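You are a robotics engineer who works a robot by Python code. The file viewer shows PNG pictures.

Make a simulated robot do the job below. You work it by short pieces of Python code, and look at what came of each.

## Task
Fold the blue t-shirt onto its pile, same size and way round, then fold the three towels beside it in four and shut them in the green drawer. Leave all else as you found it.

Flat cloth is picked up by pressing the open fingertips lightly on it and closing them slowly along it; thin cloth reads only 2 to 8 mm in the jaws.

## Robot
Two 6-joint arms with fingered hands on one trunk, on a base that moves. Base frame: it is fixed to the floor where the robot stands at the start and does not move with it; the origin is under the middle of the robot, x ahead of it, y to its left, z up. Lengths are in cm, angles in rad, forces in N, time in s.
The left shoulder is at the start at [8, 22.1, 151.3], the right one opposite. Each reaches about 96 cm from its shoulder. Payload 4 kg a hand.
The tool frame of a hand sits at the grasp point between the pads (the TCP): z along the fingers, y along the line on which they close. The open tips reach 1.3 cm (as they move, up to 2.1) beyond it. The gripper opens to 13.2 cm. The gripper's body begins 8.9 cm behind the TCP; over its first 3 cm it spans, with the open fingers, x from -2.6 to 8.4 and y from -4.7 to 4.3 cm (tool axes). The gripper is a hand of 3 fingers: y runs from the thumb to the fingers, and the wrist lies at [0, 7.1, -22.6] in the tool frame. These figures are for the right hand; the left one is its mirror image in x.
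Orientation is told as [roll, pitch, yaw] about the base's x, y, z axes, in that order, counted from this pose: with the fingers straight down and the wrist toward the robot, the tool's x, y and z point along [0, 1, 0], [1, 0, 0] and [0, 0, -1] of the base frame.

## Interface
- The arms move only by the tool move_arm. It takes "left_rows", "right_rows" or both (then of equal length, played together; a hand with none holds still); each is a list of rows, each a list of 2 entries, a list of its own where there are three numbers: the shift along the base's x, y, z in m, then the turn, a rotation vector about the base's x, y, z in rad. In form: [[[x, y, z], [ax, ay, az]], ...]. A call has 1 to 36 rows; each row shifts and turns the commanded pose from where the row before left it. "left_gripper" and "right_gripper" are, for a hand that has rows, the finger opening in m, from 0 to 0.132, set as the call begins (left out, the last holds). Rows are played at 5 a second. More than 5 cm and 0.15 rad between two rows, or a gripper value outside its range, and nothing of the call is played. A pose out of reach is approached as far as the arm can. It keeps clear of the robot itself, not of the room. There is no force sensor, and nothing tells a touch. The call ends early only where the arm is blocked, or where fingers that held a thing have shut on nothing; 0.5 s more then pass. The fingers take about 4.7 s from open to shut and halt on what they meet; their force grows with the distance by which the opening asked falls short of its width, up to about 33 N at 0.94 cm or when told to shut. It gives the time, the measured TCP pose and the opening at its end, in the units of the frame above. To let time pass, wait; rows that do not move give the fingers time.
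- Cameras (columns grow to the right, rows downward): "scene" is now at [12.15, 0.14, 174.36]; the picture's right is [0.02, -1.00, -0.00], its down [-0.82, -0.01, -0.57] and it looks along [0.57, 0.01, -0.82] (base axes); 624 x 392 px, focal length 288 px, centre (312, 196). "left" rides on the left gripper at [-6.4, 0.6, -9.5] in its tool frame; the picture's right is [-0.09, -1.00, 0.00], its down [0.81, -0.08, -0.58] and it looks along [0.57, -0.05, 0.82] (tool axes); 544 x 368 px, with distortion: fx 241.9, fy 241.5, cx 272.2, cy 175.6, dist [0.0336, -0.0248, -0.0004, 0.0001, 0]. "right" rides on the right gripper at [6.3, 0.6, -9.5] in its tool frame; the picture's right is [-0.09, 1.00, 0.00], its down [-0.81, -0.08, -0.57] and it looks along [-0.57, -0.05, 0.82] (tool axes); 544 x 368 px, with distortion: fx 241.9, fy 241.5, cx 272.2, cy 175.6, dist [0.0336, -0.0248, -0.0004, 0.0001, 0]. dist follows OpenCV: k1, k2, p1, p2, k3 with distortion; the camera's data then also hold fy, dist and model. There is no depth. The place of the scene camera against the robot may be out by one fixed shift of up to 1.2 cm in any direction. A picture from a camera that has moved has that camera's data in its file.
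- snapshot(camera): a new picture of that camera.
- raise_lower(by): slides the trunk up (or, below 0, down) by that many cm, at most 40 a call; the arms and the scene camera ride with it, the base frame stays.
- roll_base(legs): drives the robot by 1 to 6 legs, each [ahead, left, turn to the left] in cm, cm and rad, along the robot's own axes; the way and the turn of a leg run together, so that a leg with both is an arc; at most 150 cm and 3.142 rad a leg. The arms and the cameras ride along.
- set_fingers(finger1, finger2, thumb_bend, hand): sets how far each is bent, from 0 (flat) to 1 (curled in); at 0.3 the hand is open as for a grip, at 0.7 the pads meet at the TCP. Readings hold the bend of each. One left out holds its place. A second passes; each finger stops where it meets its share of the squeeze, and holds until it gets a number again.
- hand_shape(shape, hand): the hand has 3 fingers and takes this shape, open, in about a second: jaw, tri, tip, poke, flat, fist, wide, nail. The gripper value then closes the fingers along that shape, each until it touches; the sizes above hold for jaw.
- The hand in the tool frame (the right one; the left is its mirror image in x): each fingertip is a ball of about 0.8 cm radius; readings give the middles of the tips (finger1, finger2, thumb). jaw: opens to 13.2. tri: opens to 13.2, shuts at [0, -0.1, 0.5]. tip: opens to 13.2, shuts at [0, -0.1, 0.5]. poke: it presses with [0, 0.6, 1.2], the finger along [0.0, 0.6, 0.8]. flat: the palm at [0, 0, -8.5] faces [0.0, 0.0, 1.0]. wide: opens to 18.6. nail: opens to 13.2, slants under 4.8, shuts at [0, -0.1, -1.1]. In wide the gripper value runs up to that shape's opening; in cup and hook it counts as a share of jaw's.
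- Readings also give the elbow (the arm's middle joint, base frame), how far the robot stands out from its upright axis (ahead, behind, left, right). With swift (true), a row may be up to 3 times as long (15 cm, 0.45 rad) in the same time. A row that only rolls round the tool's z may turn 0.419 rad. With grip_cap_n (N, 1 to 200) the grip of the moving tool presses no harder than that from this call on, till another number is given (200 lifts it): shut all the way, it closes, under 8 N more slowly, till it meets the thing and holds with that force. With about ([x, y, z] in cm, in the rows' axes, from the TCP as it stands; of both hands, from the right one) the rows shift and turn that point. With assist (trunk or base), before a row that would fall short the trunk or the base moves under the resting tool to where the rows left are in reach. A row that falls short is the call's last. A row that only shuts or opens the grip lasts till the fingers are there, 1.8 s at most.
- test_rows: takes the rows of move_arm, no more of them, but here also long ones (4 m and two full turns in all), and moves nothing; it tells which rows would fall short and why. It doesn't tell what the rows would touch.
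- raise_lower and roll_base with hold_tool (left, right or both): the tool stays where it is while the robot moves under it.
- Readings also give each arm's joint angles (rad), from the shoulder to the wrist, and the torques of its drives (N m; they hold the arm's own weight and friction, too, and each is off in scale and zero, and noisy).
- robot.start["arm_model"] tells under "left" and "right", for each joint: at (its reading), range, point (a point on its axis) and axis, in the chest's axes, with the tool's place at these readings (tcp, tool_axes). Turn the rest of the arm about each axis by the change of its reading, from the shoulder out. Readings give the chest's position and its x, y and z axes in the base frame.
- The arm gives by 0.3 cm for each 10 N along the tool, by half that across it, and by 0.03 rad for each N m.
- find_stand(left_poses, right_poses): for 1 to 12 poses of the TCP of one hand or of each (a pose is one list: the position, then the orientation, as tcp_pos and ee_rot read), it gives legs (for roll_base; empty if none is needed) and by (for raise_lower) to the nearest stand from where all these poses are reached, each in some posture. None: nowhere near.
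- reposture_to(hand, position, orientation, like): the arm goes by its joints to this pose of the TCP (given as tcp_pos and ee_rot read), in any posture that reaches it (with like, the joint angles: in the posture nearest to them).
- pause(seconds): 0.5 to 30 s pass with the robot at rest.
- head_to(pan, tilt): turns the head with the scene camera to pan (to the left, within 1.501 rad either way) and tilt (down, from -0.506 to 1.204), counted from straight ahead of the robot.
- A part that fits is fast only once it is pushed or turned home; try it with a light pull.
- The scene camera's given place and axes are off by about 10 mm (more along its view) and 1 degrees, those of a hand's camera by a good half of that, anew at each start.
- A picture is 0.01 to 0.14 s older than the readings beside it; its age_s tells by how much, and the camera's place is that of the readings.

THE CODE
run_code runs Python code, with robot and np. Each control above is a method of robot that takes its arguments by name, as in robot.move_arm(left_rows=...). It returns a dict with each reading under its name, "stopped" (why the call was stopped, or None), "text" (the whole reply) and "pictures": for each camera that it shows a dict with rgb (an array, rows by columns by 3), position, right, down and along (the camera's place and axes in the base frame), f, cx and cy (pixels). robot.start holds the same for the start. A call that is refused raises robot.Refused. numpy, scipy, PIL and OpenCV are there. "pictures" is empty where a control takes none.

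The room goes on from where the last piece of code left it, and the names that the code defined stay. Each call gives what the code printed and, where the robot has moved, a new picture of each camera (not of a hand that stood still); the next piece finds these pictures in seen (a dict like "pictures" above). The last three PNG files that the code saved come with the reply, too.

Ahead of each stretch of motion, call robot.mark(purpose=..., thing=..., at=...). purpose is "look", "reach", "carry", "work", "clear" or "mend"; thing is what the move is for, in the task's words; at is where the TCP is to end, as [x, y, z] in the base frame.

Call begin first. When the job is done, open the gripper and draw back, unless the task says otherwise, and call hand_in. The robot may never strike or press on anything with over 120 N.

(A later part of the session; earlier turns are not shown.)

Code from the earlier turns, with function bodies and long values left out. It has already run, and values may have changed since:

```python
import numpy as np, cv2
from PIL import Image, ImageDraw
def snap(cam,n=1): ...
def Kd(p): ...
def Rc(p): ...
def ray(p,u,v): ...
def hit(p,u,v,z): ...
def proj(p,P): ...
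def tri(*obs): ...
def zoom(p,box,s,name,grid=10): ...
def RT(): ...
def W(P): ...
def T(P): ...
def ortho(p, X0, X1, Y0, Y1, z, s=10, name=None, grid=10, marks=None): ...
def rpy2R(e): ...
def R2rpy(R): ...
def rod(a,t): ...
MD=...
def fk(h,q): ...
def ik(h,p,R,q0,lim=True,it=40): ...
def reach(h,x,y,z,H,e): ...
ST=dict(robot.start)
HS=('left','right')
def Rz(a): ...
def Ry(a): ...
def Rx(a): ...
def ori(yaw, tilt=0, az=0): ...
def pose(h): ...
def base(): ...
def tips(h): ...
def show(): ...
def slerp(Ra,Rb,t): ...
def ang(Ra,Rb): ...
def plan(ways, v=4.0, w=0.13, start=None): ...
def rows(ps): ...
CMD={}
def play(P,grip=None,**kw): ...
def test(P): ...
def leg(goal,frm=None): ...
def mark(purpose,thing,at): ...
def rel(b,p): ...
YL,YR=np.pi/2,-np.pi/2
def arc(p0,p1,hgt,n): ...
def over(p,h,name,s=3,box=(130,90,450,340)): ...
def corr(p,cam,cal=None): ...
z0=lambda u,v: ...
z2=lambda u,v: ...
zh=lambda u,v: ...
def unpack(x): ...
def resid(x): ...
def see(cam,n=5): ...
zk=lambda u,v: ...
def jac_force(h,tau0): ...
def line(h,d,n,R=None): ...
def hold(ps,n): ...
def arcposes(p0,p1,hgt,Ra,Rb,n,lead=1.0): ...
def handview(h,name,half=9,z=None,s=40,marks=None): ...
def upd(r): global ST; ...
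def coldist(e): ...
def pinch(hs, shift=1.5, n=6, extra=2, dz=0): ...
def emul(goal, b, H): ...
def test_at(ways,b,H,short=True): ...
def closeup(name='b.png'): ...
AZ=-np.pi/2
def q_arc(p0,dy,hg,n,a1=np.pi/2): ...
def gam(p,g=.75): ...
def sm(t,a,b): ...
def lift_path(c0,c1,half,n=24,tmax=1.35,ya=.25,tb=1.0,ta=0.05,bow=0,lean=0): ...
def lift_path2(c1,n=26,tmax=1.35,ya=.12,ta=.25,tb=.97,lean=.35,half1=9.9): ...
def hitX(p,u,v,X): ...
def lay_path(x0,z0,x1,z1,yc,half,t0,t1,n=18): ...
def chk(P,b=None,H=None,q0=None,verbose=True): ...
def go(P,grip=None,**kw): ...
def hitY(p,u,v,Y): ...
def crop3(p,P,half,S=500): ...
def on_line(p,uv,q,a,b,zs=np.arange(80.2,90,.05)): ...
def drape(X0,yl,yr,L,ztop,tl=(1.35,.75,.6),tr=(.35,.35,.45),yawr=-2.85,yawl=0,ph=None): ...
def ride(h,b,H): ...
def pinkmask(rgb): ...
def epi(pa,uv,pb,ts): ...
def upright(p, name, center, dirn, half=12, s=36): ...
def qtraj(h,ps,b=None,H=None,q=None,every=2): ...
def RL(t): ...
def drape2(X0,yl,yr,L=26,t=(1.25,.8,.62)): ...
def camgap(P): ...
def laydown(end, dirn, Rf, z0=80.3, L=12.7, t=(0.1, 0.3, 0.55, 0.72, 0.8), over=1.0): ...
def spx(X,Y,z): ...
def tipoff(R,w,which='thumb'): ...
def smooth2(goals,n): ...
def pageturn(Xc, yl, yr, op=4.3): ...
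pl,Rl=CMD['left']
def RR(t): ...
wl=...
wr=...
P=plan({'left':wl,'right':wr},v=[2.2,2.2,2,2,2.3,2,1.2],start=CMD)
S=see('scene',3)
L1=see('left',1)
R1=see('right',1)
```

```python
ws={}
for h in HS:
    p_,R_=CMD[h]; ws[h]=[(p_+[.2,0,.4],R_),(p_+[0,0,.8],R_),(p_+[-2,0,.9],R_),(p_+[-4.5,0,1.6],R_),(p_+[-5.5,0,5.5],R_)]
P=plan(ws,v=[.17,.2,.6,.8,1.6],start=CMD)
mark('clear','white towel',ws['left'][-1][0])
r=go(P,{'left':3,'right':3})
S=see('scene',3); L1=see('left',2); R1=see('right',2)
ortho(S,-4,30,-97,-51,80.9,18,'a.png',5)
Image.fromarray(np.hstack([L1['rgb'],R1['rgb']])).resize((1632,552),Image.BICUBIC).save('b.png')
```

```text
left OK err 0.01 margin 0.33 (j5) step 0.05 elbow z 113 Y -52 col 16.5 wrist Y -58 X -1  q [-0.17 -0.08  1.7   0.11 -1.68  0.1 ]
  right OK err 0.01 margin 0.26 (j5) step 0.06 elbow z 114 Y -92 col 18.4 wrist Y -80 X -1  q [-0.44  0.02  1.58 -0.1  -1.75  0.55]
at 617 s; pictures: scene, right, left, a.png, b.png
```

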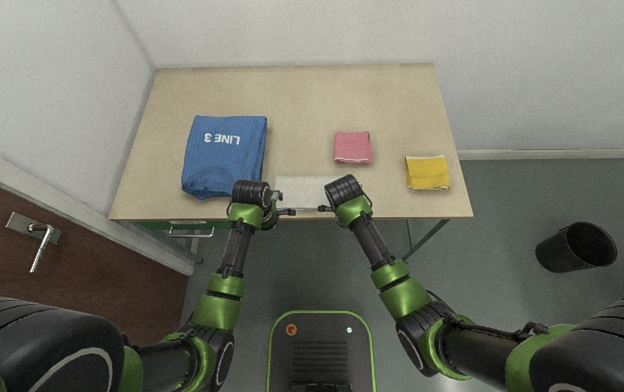

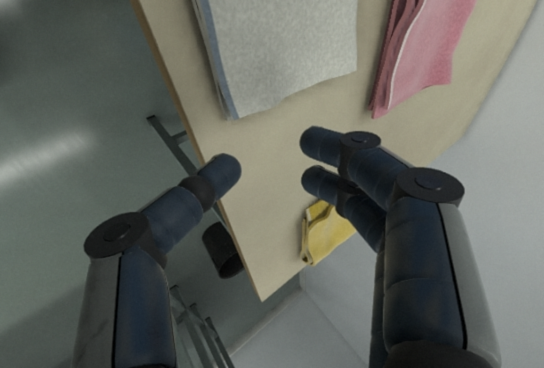

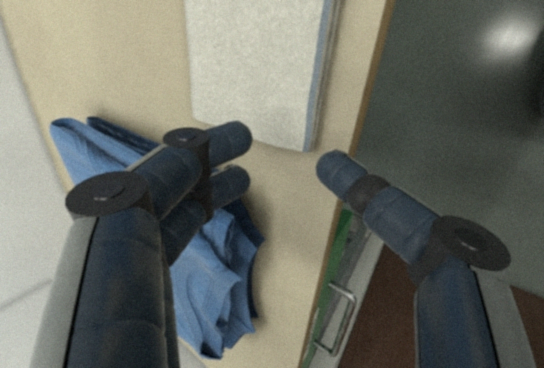

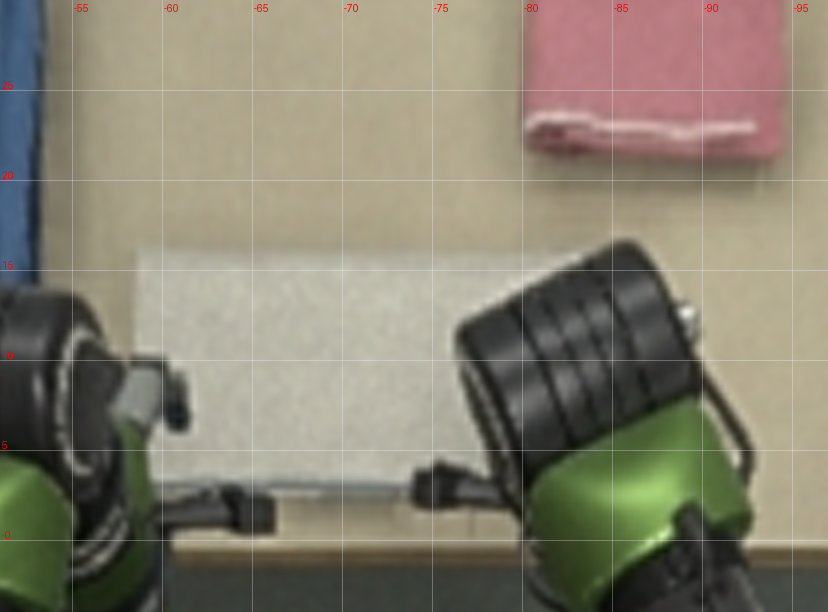

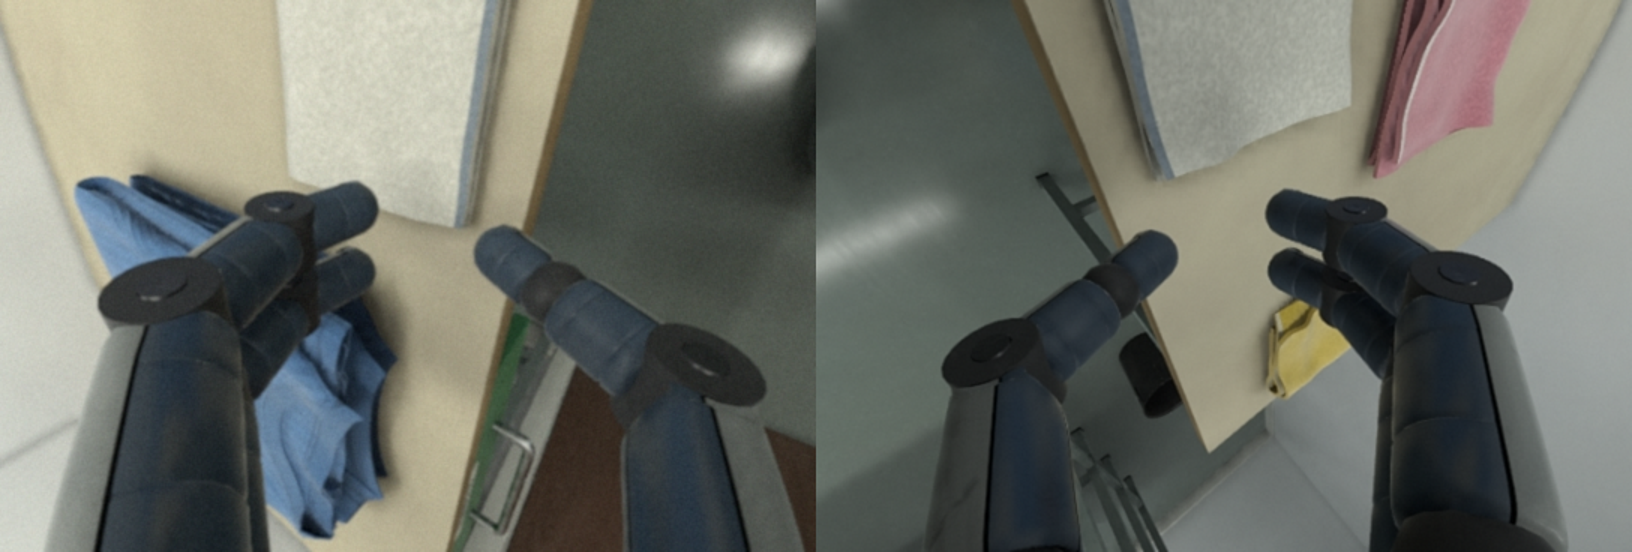

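```python
print('R',T(hit(R1,231,120,80.9)),T(hit(R1,357,70,81.5)),'L',T(hit(L1,303,151,81.0)),T(hit(L1,193,119,81.5)))
Xc=9.4
c,Rv,yp,arcw=pageturn(Xc,-58.6,-86.5); print(c)
for H in (142,136):
    st={'right':ride('right',base(),H),'left':ride('left',base(),H)}
    st['right']=(c+[0,0,90],Rv)
    q0r=chk(plan({'right':[([5,-74,94],slerp(CMD['right'][1],Rv,.5)),(c+[0,0,90+151-H],Rv)]},start=CMD),verbose=False)['right'][0]
    print(H); chk(plan({'right':[(c+[0,0,81.6],Rv),([Xc,yp,81.6],Rv)]+arcw+[([Xc,-86,88],ori(YR,.5,-AZ))]},v=2,start=st),H=H,q0={'right':q0r})
    for t in (.8,1.0,1.2):
        Rh=ori(0,t)
        ws=[([-10,-40,90],ori(0,1.0)),([-12,-27,78],Rh),([-4.5,-27,72.1],Rh),([-20,-27,72.1],Rh),([-38,-27,72.1],Rh)]
        print('  t',t,end=''); chk(plan({'left':ws},start={'left':(np.array([0,-52,92.]),ori(0,.9))}),H=H)
```

```text
R [  2.81 -86.13  80.9 ] [ 16.68 -86.81  81.5 ] L [  3.28 -58.54  81.  ] [ 16.11 -58.65  81.5 ]
[  9.4  -62.55   0.  ]
142
  right OK err 0.02 margin 0.32 (j5) step 0.10 elbow z 108 Y -85 col 30.2 wrist Y -69 X 9  q [ 0.13  0.37  1.19  1.19 -1.69  1.52]
  t 0.8  left NOT OK err 0.27 margin 0.00 (j1) step 0.20 elbow z 104 Y -50 col 2.0 wrist Y -27 X -13 [21] q [ 1.87 -0.25  1.58  0.1  -1.36 -1.9 ]
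  t 1.0  left NOT OK err 5.24 margin 0.00 (j1) step 0.20 elbow z 104 Y -51 col 2.0 wrist Y -26 X -13 [20, 21] q [ 1.87 -0.2   1.45  0.27 -1.39 -2.08]
  t 1.2  left NOT OK err 9.32 margin 0.00 (j1) step 0.20 elbow z 104 Y -51 col 2.0 wrist Y -25 X -13 [19, 20, 21] q [ 1.87 -0.12  1.27  0.42 -1.44 -2.25]
136
  right OK err 0.01 margin 0.26 (j5) step 0.09 elbow z 102 Y -85 col 30.4 wrist Y -69 X 9  q [ 0.13  0.36  1.38  1.22 -1.75  1.68]
  t 0.8  left NOT OK err 0.25 margin 0.00 (j1) step 0.20 elbow z 98 Y -51 col 2.8 wrist Y -27 X -13 [21] q [ 1.87 -0.3   1.8   0.1  -1.53 -1.88]
  t 1.0  left NOT OK err 5.22 margin 0.00 (j1) step 0.20 elbow z 98 Y -52 col 2.8 wrist Y -26 X -13 [20, 21] q [ 1.87 -0.25  1.68  0.27 -1.56 -2.03]
  t 1.2  left NOT OK err 9.31 margin 0.00 (j1) step 0.20 elbow z 98 Y -52 col 2.8 wrist Y -25 X -13 [19, 20, 21] q [ 1.87 -0.19  1.53  0.42 -1.62 -2.17]
at 617 s; pictures: none, as the robot has not moved
```

```python
show()
import inspect
p=see('scene',3)
ortho(p,-10,50,-130,-20,80.5,9,'o.png')
```

```text
left [  0.35 -60.85  88.88] rpy [-0.12 -0.62 -0.  ] w 3.05 q [-0.17 -0.09  1.71  0.1  -1.69  0.1 ]
right [  0.9  -84.47  88.67] rpy [-0.2  -0.62 -0.  ] w 3.14 q [-0.44  0.01  1.59 -0.1  -1.74  0.55]
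base [-49.33 -74.4   -0.  ] H 151.0 t 617.3
at 617 s; pictures: o.png
```

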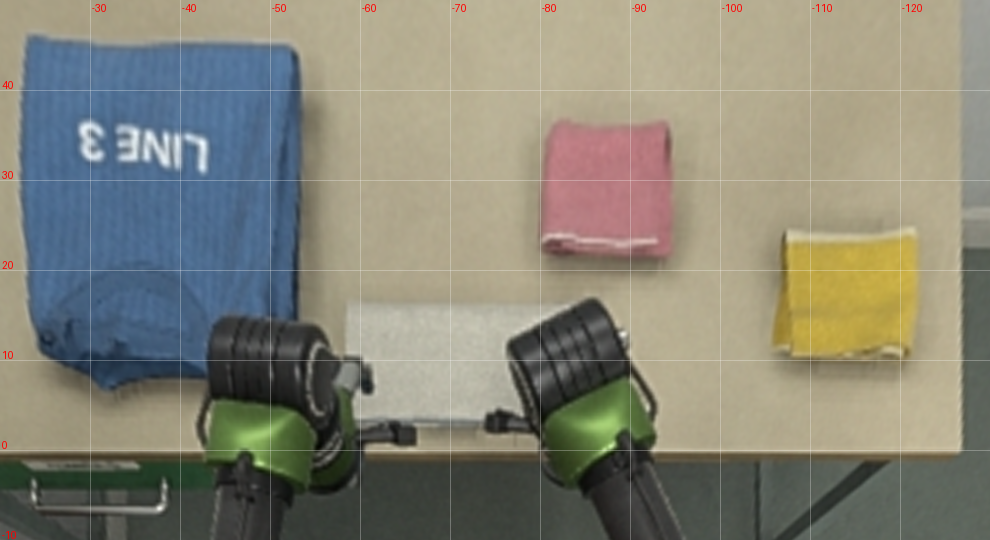

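```python
Xc=9.4; c,Rv,yp,arcw=pageturn(Xc,-58.6,-86.5)
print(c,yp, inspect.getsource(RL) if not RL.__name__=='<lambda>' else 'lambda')
print(np.round(RL(.62),2),np.round(RR(.62),2))
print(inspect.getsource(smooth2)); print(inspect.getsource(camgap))
ways={'left':[([-3,-52,92],RL(.7)),([-10,-36,98],ori(0,.9,0))],
      'right':[([3,-79,92],slerp(CMD['right'][1],Rv,.3)),([c[0],c[1],94],Rv)]}
P=plan(ways,v=3.5,w=.13,start=CMD); print(len(P['left'])); r=chk(P); print(camgap(P))
```

```text
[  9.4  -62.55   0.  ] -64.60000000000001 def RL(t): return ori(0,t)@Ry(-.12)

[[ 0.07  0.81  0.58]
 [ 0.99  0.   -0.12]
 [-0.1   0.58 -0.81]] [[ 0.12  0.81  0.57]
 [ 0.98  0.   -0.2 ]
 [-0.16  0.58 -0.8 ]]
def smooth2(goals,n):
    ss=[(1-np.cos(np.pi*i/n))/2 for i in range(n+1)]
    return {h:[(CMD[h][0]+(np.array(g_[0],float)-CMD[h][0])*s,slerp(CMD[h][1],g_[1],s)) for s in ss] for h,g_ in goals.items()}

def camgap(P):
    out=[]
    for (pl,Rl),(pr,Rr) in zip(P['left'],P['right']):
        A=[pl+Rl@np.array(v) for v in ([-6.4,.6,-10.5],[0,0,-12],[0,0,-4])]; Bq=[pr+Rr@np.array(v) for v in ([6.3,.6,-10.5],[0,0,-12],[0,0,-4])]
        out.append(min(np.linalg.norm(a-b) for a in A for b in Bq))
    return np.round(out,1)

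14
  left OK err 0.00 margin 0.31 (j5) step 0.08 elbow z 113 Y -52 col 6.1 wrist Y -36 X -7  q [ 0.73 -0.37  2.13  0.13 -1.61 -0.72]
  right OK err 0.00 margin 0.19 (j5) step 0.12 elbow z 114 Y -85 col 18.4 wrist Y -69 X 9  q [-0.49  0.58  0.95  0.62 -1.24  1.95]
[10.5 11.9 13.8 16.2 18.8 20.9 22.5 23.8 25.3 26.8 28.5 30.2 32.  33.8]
at 617 s; pictures: none, as the robot has not moved
```

```python
ways={'left':[([-3,-53,92],RL(.7)),([-8,-40,98],ori(0,.8,0))],
      'right':[([3,-79,92],slerp(CMD['right'][1],Rv,.3)),([c[0],c[1],94],Rv)]}
P=plan(ways,v=3.5,w=.13,start=CMD)
mark('reach','white towel',[c[0],c[1],83.2])
go(P,{'right':4.3})
upd(robot.raise_lower(by=-9)); 
for h in CMD: CMD[h]=pose(h)
show()
P=plan({'right':[([c[0],c[1],83.2],Rv)]},v=1.2,start=CMD); go(P); show(); print(tips('right'))
p=handview('right','h.png')
```

```text
left OK err 0.00 margin 0.29 (j5) step 0.07 elbow z 113 Y -52 col 7.5 wrist Y -40 X -7  q [ 0.51 -0.34  2.15  0.05 -1.72 -0.5 ]
  right OK err 0.00 margin 0.19 (j5) step 0.12 elbow z 114 Y -85 col 18.4 wrist Y -69 X 9  q [-0.49  0.58  0.95  0.62 -1.24  1.95]
left [ -8.   -40.06  89.12] rpy [ 0.  -0.8 -0. ] w 3.05 q [ 0.52 -0.35  2.16  0.05 -1.72 -0.51]
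right [  9.47 -62.65  84.92] rpy [-0.   -0.02 -1.57] w 4.32 q [-0.49  0.57  0.97  0.62 -1.25  1.95]
base [-49.32 -74.4   -0.  ] H 142.01 t 622.6
  right OK err 0.02 margin 0.77 (j5) step 0.03 elbow z 113 Y -85 col 33.4 wrist Y -69 X 9  q [-0.5   0.59  0.88  0.64 -1.19  1.91]
left [ -8.03 -40.06  89.04] rpy [ 0.  -0.8 -0. ] w 3.05 q [ 0.52 -0.35  2.16  0.05 -1.72 -0.51]
right [  9.34 -62.56  83.14] rpy [ 0.   -0.02 -1.57] w 4.32 q [-0.5   0.58  0.91  0.63 -1.2   1.92]
base [-49.33 -74.4   -0.  ] H 142.0 t 623.7
[[ 10.52 -65.53  82.72]
 [  8.18 -65.5   82.72]
 [  9.33 -59.56  82.59]]
at 624 s; pictures: scene, right, left, h.png
```

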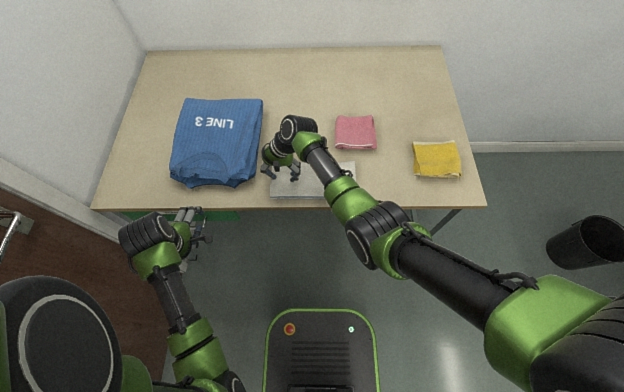

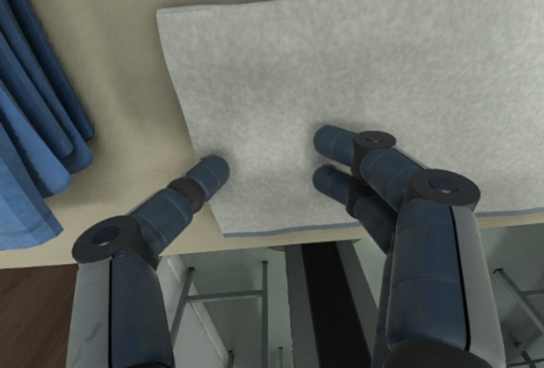

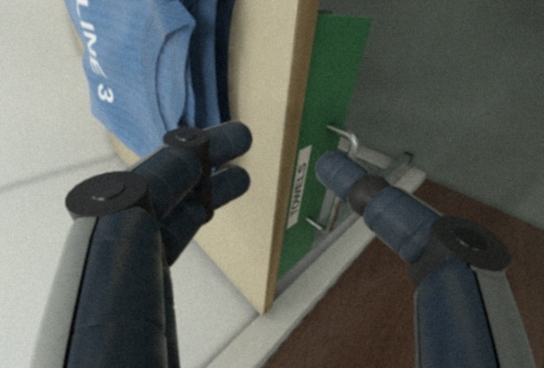

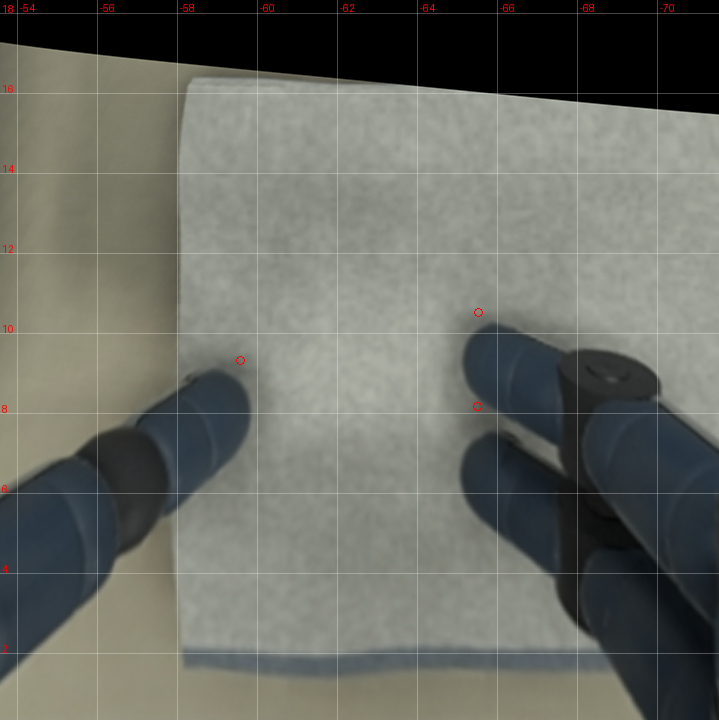

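```python
P=plan({'right':[([c[0],c[1]+.15,81.75],ori(YR,.012,YR))]},v=.5,start=CMD); P['right']=hold(P['right'],1)
mark('reach','white towel',[c[0],c[1],81.75])
go(P); show(); print(tips('right'))
mark('work','white towel',[c[0],yp,84.4])
pinch(['right'],-1.7,n=7,extra=3); show(); print(tips('right'))
```

```text
right OK err 0.01 margin 0.78 (j3) step 0.02 elbow z 113 Y -85 col 33.6 wrist Y -69 X 9  q [-0.49  0.6   0.81  0.66 -1.14  1.87]
left [ -8.09 -40.08  89.06] rpy [ 0.  -0.8 -0. ] w 3.05 q [ 0.52 -0.35  2.16  0.05 -1.72 -0.51]
right [  9.43 -62.39  82.01] rpy [ 0.   -0.01 -1.57] w 4.37 q [-0.5   0.59  0.84  0.65 -1.16  1.88]
base [-49.33 -74.4   -0.  ] H 142.02 t 624.6
[[ 10.61 -65.36  81.57]
 [  8.27 -65.33  81.56]
 [  9.43 -59.39  81.49]]
left [ -8.03 -40.07  89.04] rpy [ 0.  -0.8 -0. ] w 3.05 q [ 0.52 -0.35  2.16  0.05 -1.72 -0.5 ]
right [  9.56 -64.05  81.99] rpy [ 0.01 -0.01 -1.57] w 0.67 q [-0.47  0.56  0.9   0.65 -1.19  1.87]
base [-49.33 -74.4   -0.  ] H 142.0 t 627.3
[[ 10.78 -64.83  81.59]
 [  8.37 -64.78  81.5 ]
 [  9.54 -62.65  81.65]]
at 627 s; pictures: scene, right
```

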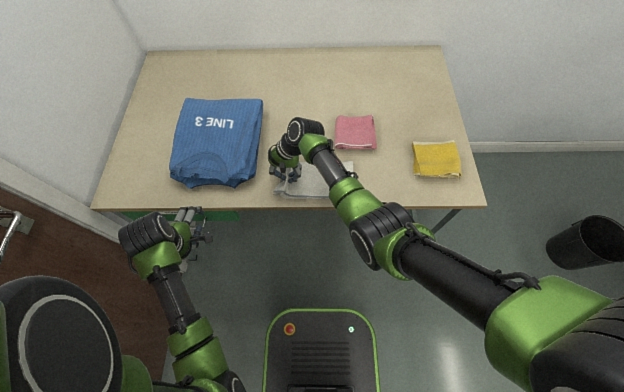

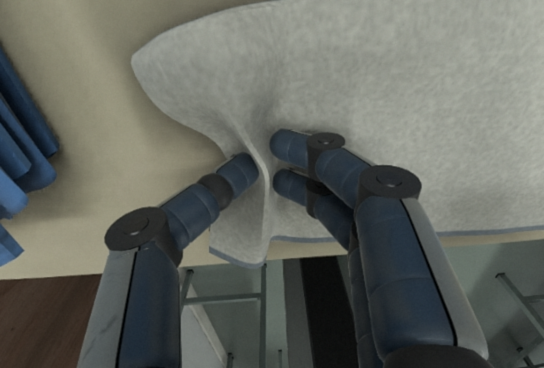

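```python
P=plan({'right':[([Xc,yp-.3,84.4],ori(YR))]},v=.8,start=CMD); go(P); show()
p=see('right'); Image.fromarray(p['rgb']).resize((1088,736),Image.BICUBIC).save('h.png')
ps=see('scene'); zoom(ps,(250,130,370,215),8,'z.png')
```

```text
right OK err 0.01 margin 0.74 (j5) step 0.04 elbow z 112 Y -86 col 32.5 wrist Y -71 X 9  q [-0.45  0.53  1.01  0.65 -1.27  1.91]
left [ -8.04 -40.07  89.04] rpy [ 0.  -0.8 -0. ] w 3.05 q [ 0.52 -0.35  2.16  0.05 -1.72 -0.51]
right [  9.35 -64.94  84.29] rpy [ 0.    0.   -1.57] w 0.67 q [-0.45  0.52  1.03  0.65 -1.27  1.91]
base [-49.33 -74.4   -0.  ] H 142.0 t 628.7
at 629 s; pictures: scene, right, h.png, z.png
```

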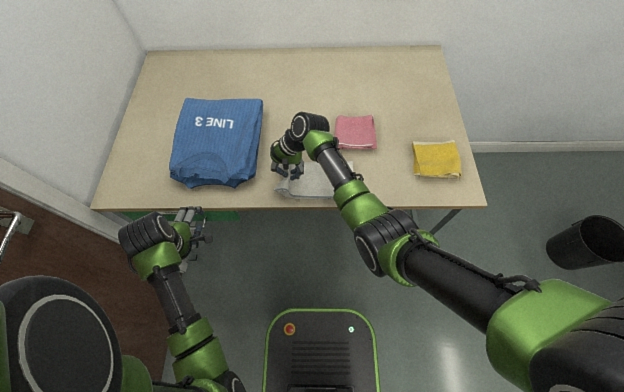

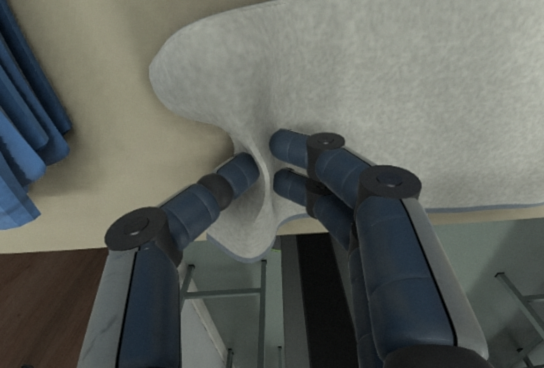

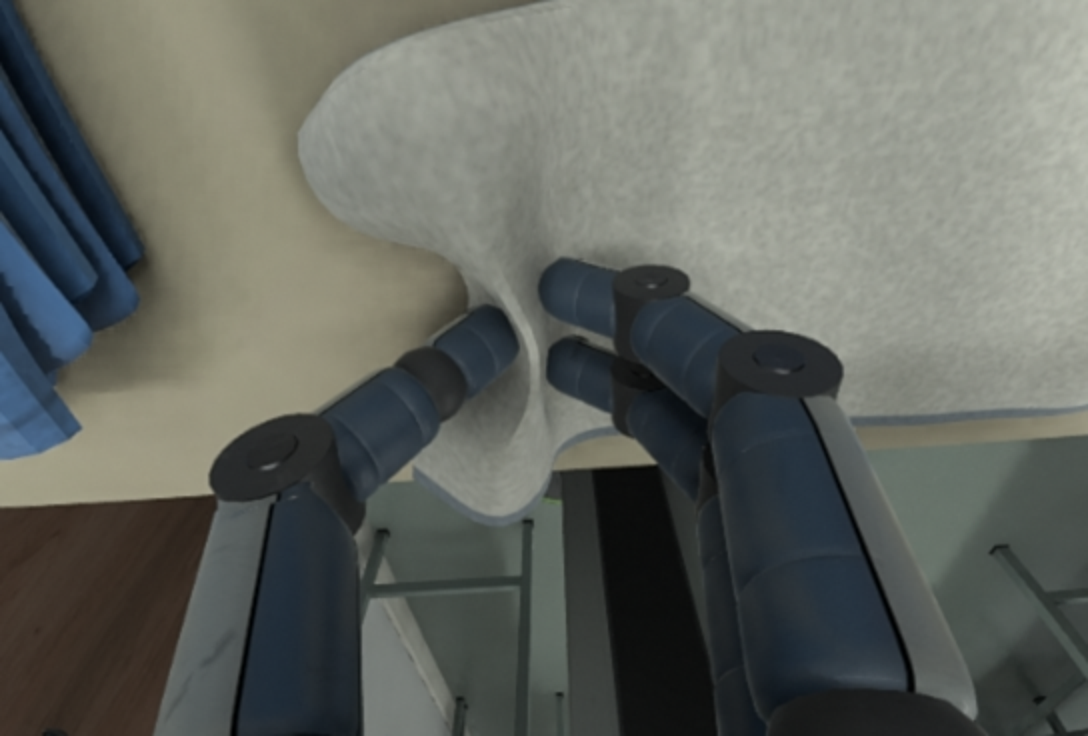

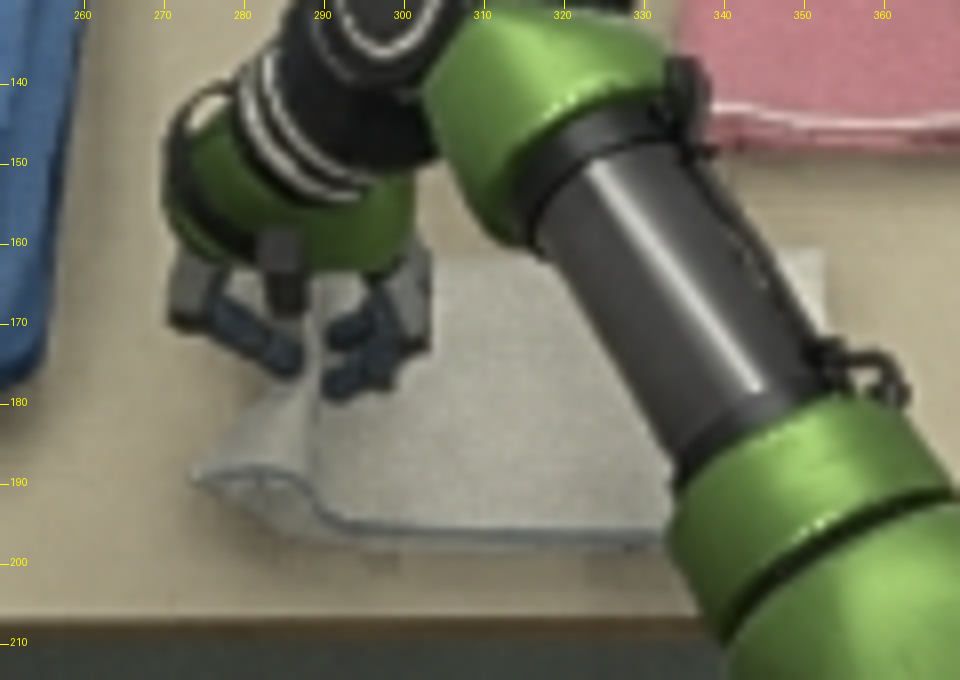

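```python
mark('work','white towel',[Xc,-80.8,84.0])
P=plan({'right':arcw[1:3]},v=1.5,w=.08,start=CMD); go(P); show()
p=see('right'); Image.fromarray(p['rgb']).resize((1088,736),Image.BICUBIC).save('h.png')
ps=see('scene'); zoom(ps,(250,130,370,215),8,'z.png')
```

```text
right OK err 0.01 margin 0.55 (j5) step 0.06 elbow z 109 Y -87 col 30.5 wrist Y -72 X 9  q [-0.27  0.41  1.29  0.82 -1.46  1.85]
left [ -8.03 -40.11  89.05] rpy [ 0.  -0.8 -0. ] w 3.05 q [ 0.52 -0.35  2.16  0.05 -1.72 -0.51]
right [  9.35 -72.11  88.41] rpy [ 0.01  0.15 -1.57] w 0.72 q [-0.27  0.39  1.31  0.81 -1.46  1.85]
base [-49.33 -74.4   -0.  ] H 142.0 t 630.3
at 630 s; pictures: scene, right, h.png, z.png
```

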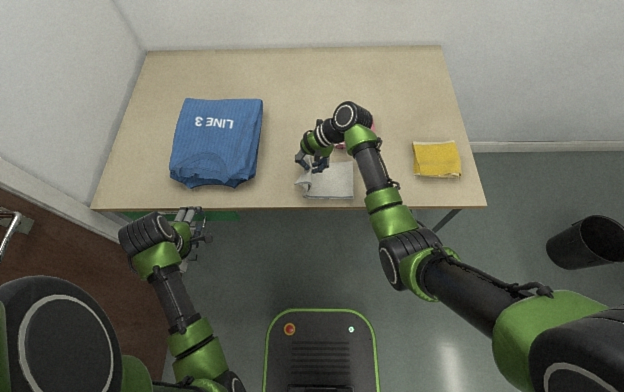

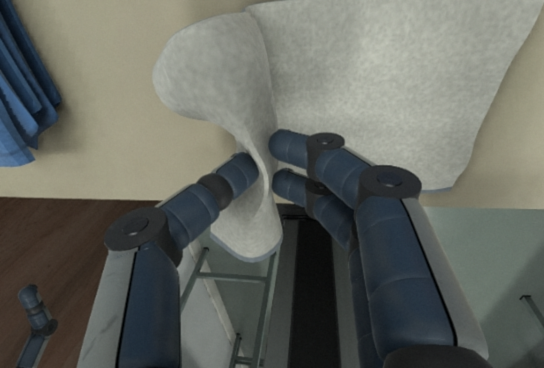

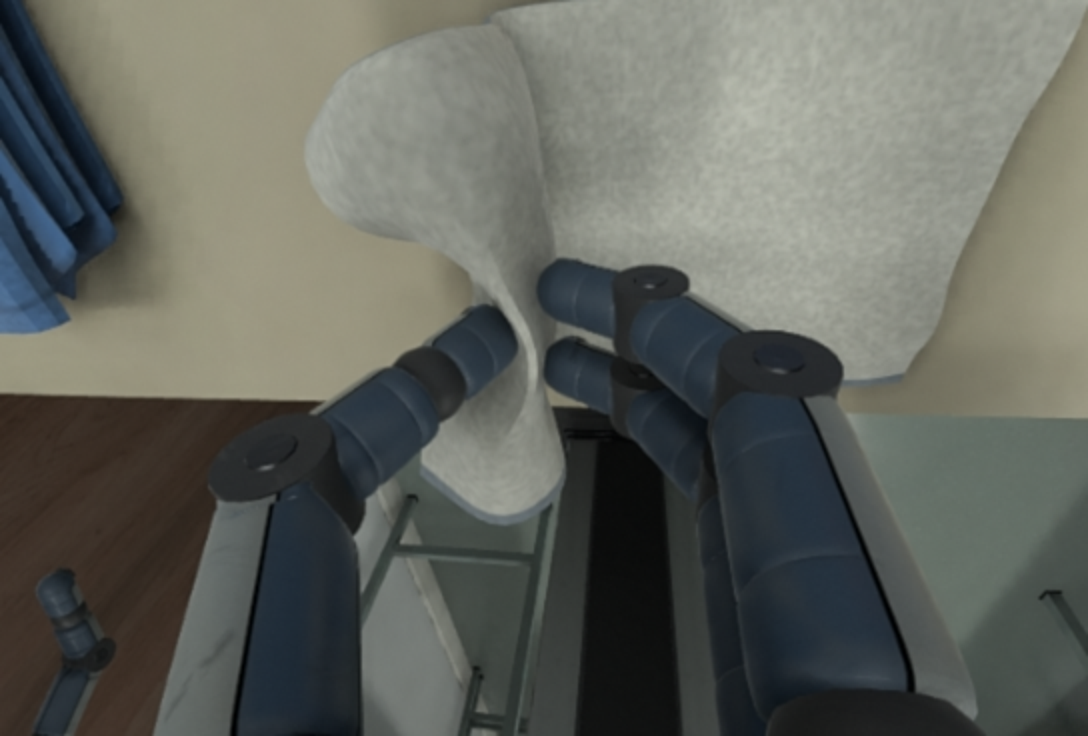

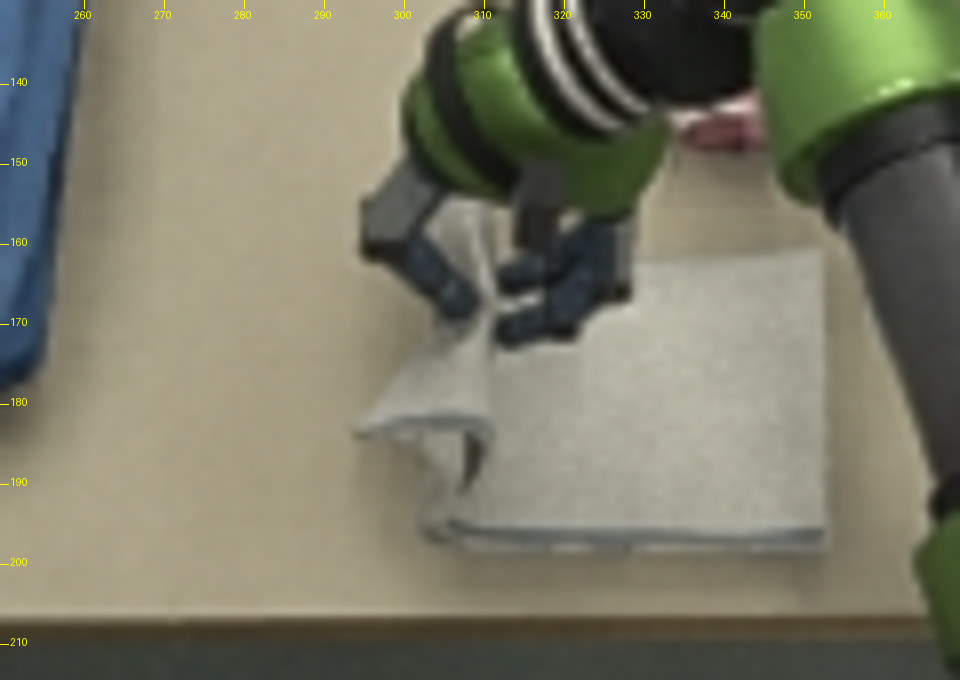

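```python
print(hit(ps,352.3,195,81),hit(ps,352,162,81))
P=plan({'right':arcw[3:5]+[([Xc,-86.5+5.7,84.0],ori(YR,.65,-AZ))]},v=1.5,w=.08,start=CMD); go(P); show()
p=see('right'); Image.fromarray(p['rgb']).resize((1088,736),Image.BICUBIC).save('h.png')
ps=see('scene'); zoom(ps,(270,130,390,215),8,'z.png')
```

```text
[ 74.18 -58.69  81.  ] [ 86.34 -61.28  81.  ]
  right OK err 0.01 margin 0.42 (j5) step 0.09 elbow z 108 Y -92 col 30.2 wrist Y -82 X 9  q [ 0.07  0.41  0.92  1.34 -1.59  1.33]
left [ -8.03 -40.13  89.05] rpy [ 0.  -0.8 -0. ] w 3.05 q [ 0.52 -0.35  2.16  0.05 -1.72 -0.51]
right [  9.4  -80.88  83.89] rpy [ 0.    0.65 -1.57] w 0.72 q [ 0.07  0.4   0.94  1.33 -1.59  1.33]
base [-49.33 -74.4   -0.  ] H 142.0 t 632.9
at 633 s; pictures: scene, right, h.png, z.png
```

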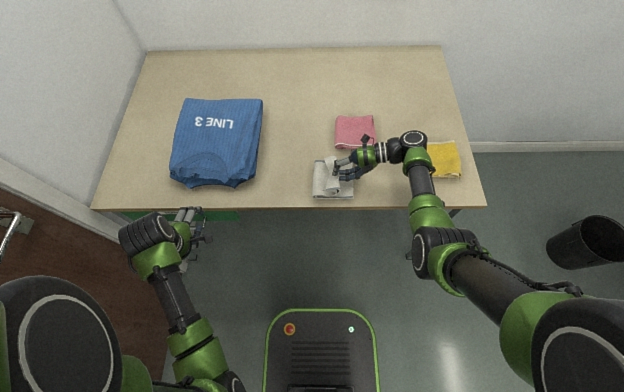

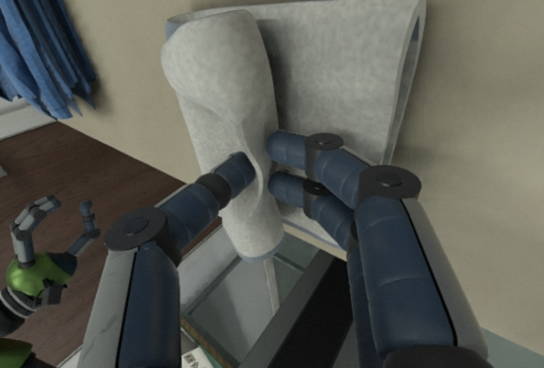

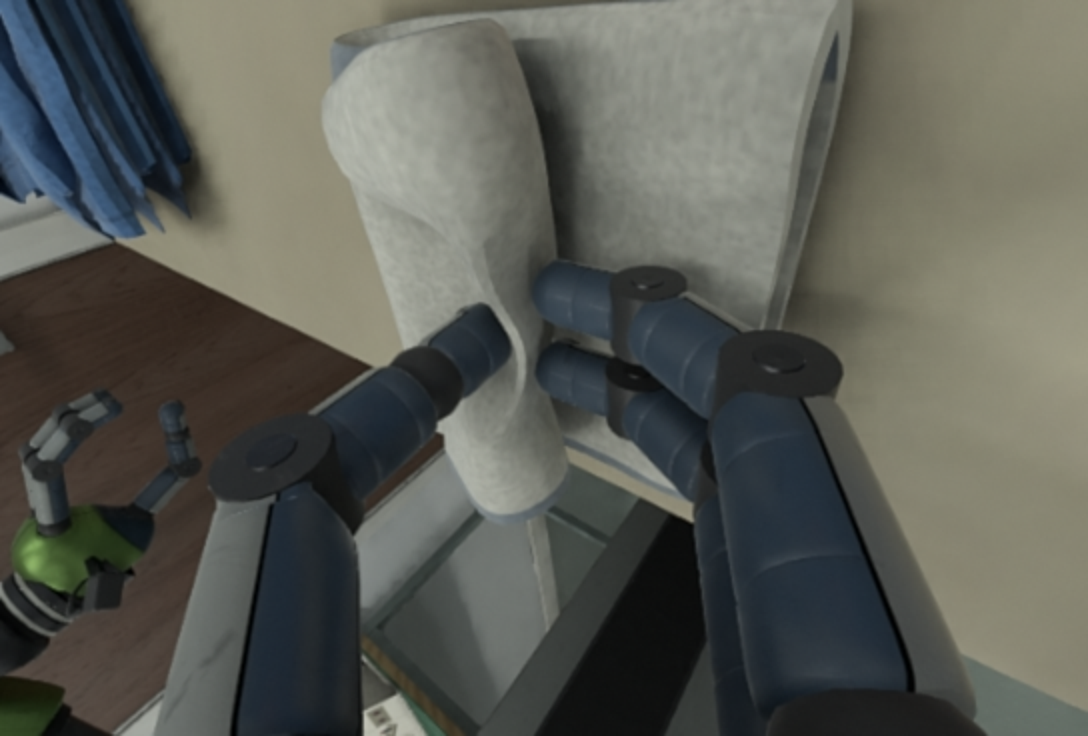

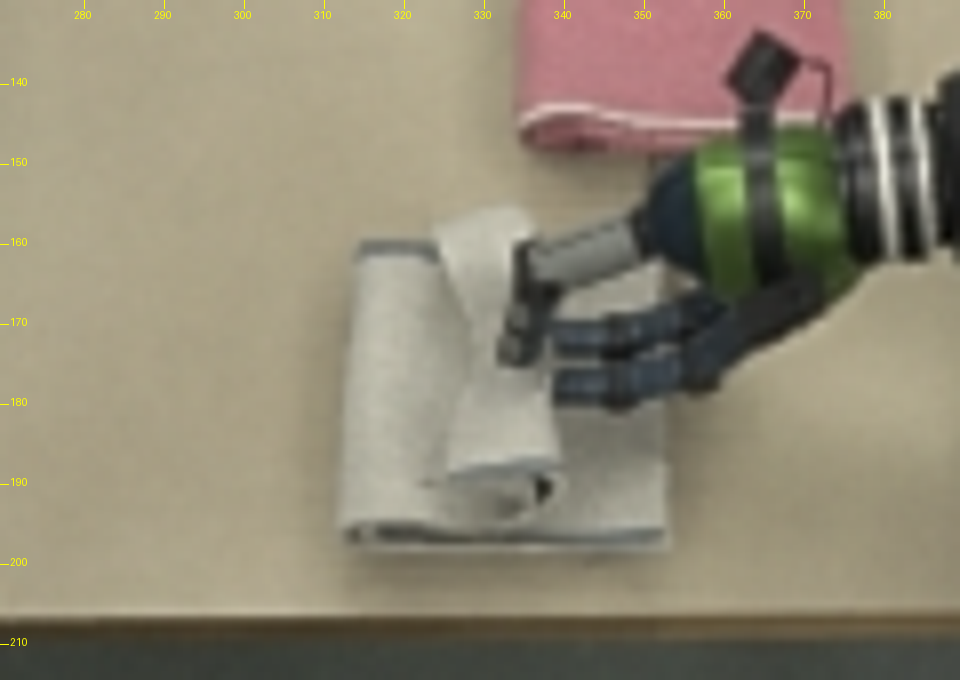

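```python
print(T(hit(ps,313,194,81.5)),T(hit(ps,353,195,81)))
p0,R0_=CMD['right']
P=plan({'right':[(p0+np.array(d),R0_) for d in ([0,.2,.4],[0,0,.9],[0,-2.5,1.6],[0,-5,4])]},v=[.15,.18,.7,1.2],start=CMD)
mark('clear','white towel',P['right'][-1][0])
go(P,{'right':4.5}); show()
p=see('right'); Image.fromarray(p['rgb']).resize((1088,736),Image.BICUBIC).save('h.png')
ps=see('scene'); zoom(ps,(270,130,390,215),8,'z.png')
```

```text
[  3.62 -72.61  81.5 ] [  3.39 -85.35  81.  ]
  right OK err 0.01 margin 0.30 (j5) step 0.03 elbow z 109 Y -98 col 32.6 wrist Y -100 X 9  q [ 0.17  0.39  1.07  1.33 -1.71  1.43]
left [ -8.03 -40.15  89.06] rpy [ 0.  -0.8 -0. ] w 3.05 q [ 0.52 -0.35  2.16  0.05 -1.72 -0.51]
right [  9.33 -85.84  87.91] rpy [ 0.    0.65 -1.57] w 4.56 q [ 0.17  0.38  1.1   1.33 -1.71  1.44]
base [-49.33 -74.4   -0.  ] H 142.0 t 636.1
at 636 s; pictures: scene, right, h.png, z.png
```

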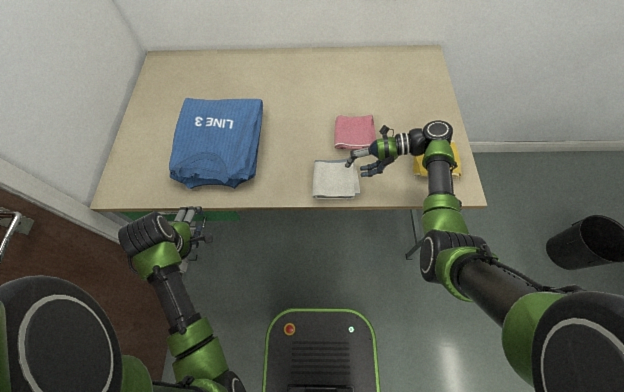

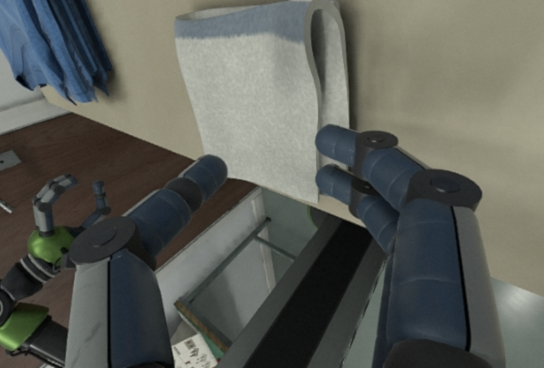

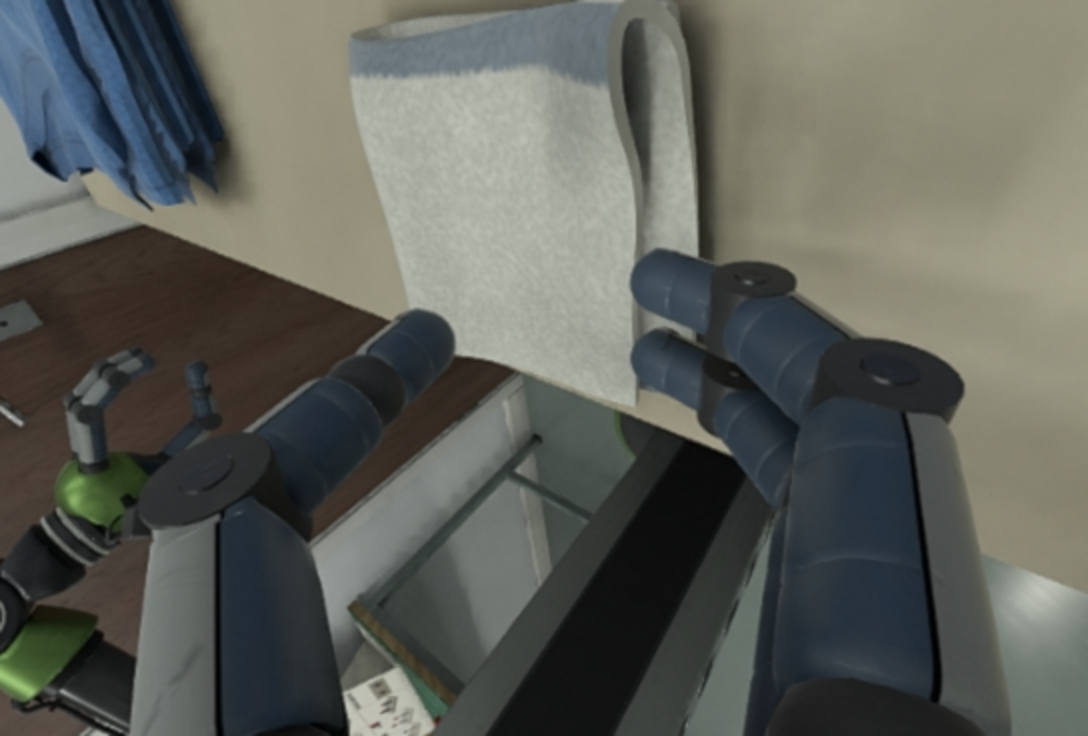

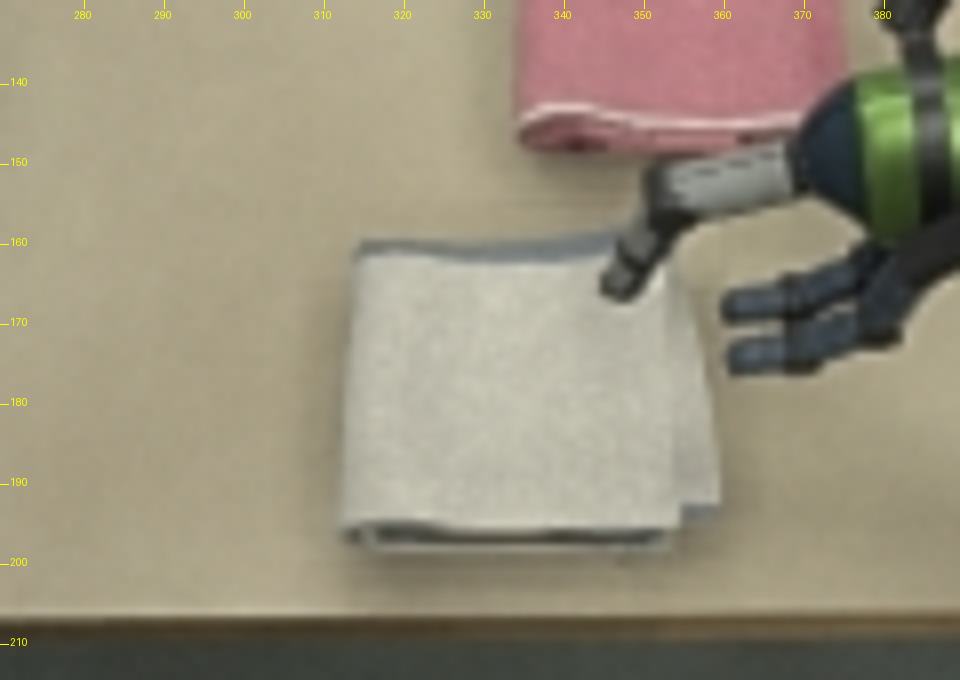

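```python
pl=see('left',7); Image.fromarray(gam(pl['rgb'],.7) if 'gam' in globals() else pl['rgb']).resize((1088,736),Image.BICUBIC).save('h.png')
zoom(pl,(270,90,430,260),6,'z.png')
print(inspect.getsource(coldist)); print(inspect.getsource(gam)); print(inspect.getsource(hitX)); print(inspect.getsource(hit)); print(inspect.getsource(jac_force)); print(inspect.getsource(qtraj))
print({k:v for k,v in ST.items() if 'stand' in k or 'out' in k})
print(MD['left']['rng'])
ortho(ps,-15,25,-95,-5,80.3,11,'o.png')
```

```text
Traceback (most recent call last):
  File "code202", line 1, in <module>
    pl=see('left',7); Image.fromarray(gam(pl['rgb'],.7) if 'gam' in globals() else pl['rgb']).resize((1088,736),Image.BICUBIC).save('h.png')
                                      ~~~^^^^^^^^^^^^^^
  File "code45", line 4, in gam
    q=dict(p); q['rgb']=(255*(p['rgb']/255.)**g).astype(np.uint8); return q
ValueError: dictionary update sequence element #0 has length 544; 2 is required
at 636 s; pictures: none, as the robot has not moved
```

```python
pl=see('left',7); Image.fromarray(gam(pl,.7)['rgb']).resize((1088,736),Image.BICUBIC).save('h.png')
zoom(gam(pl,.7),(270,90,430,260),6,'z.png')
print({k:v for k,v in ST.items() if 'stand' in k or 'out' in k})
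print(MD['left']['rng'])
ortho(ps,-15,25,-95,-5,80.3,11,'o.png')
```

```text
{"right joints allow a turn about the tool's z of": [1.396, -0.524], 'stands out': [68.0, 29.0, 40.0, 36.0]}
[[-1.87  1.87]
 [-1.15  2.16]
 [ 0.03  2.57]
 [-2.86  2.86]
 [-2.01  2.01]
 [-3.    3.  ]]
at 636 s; pictures: h.png, z.png, o.png
```

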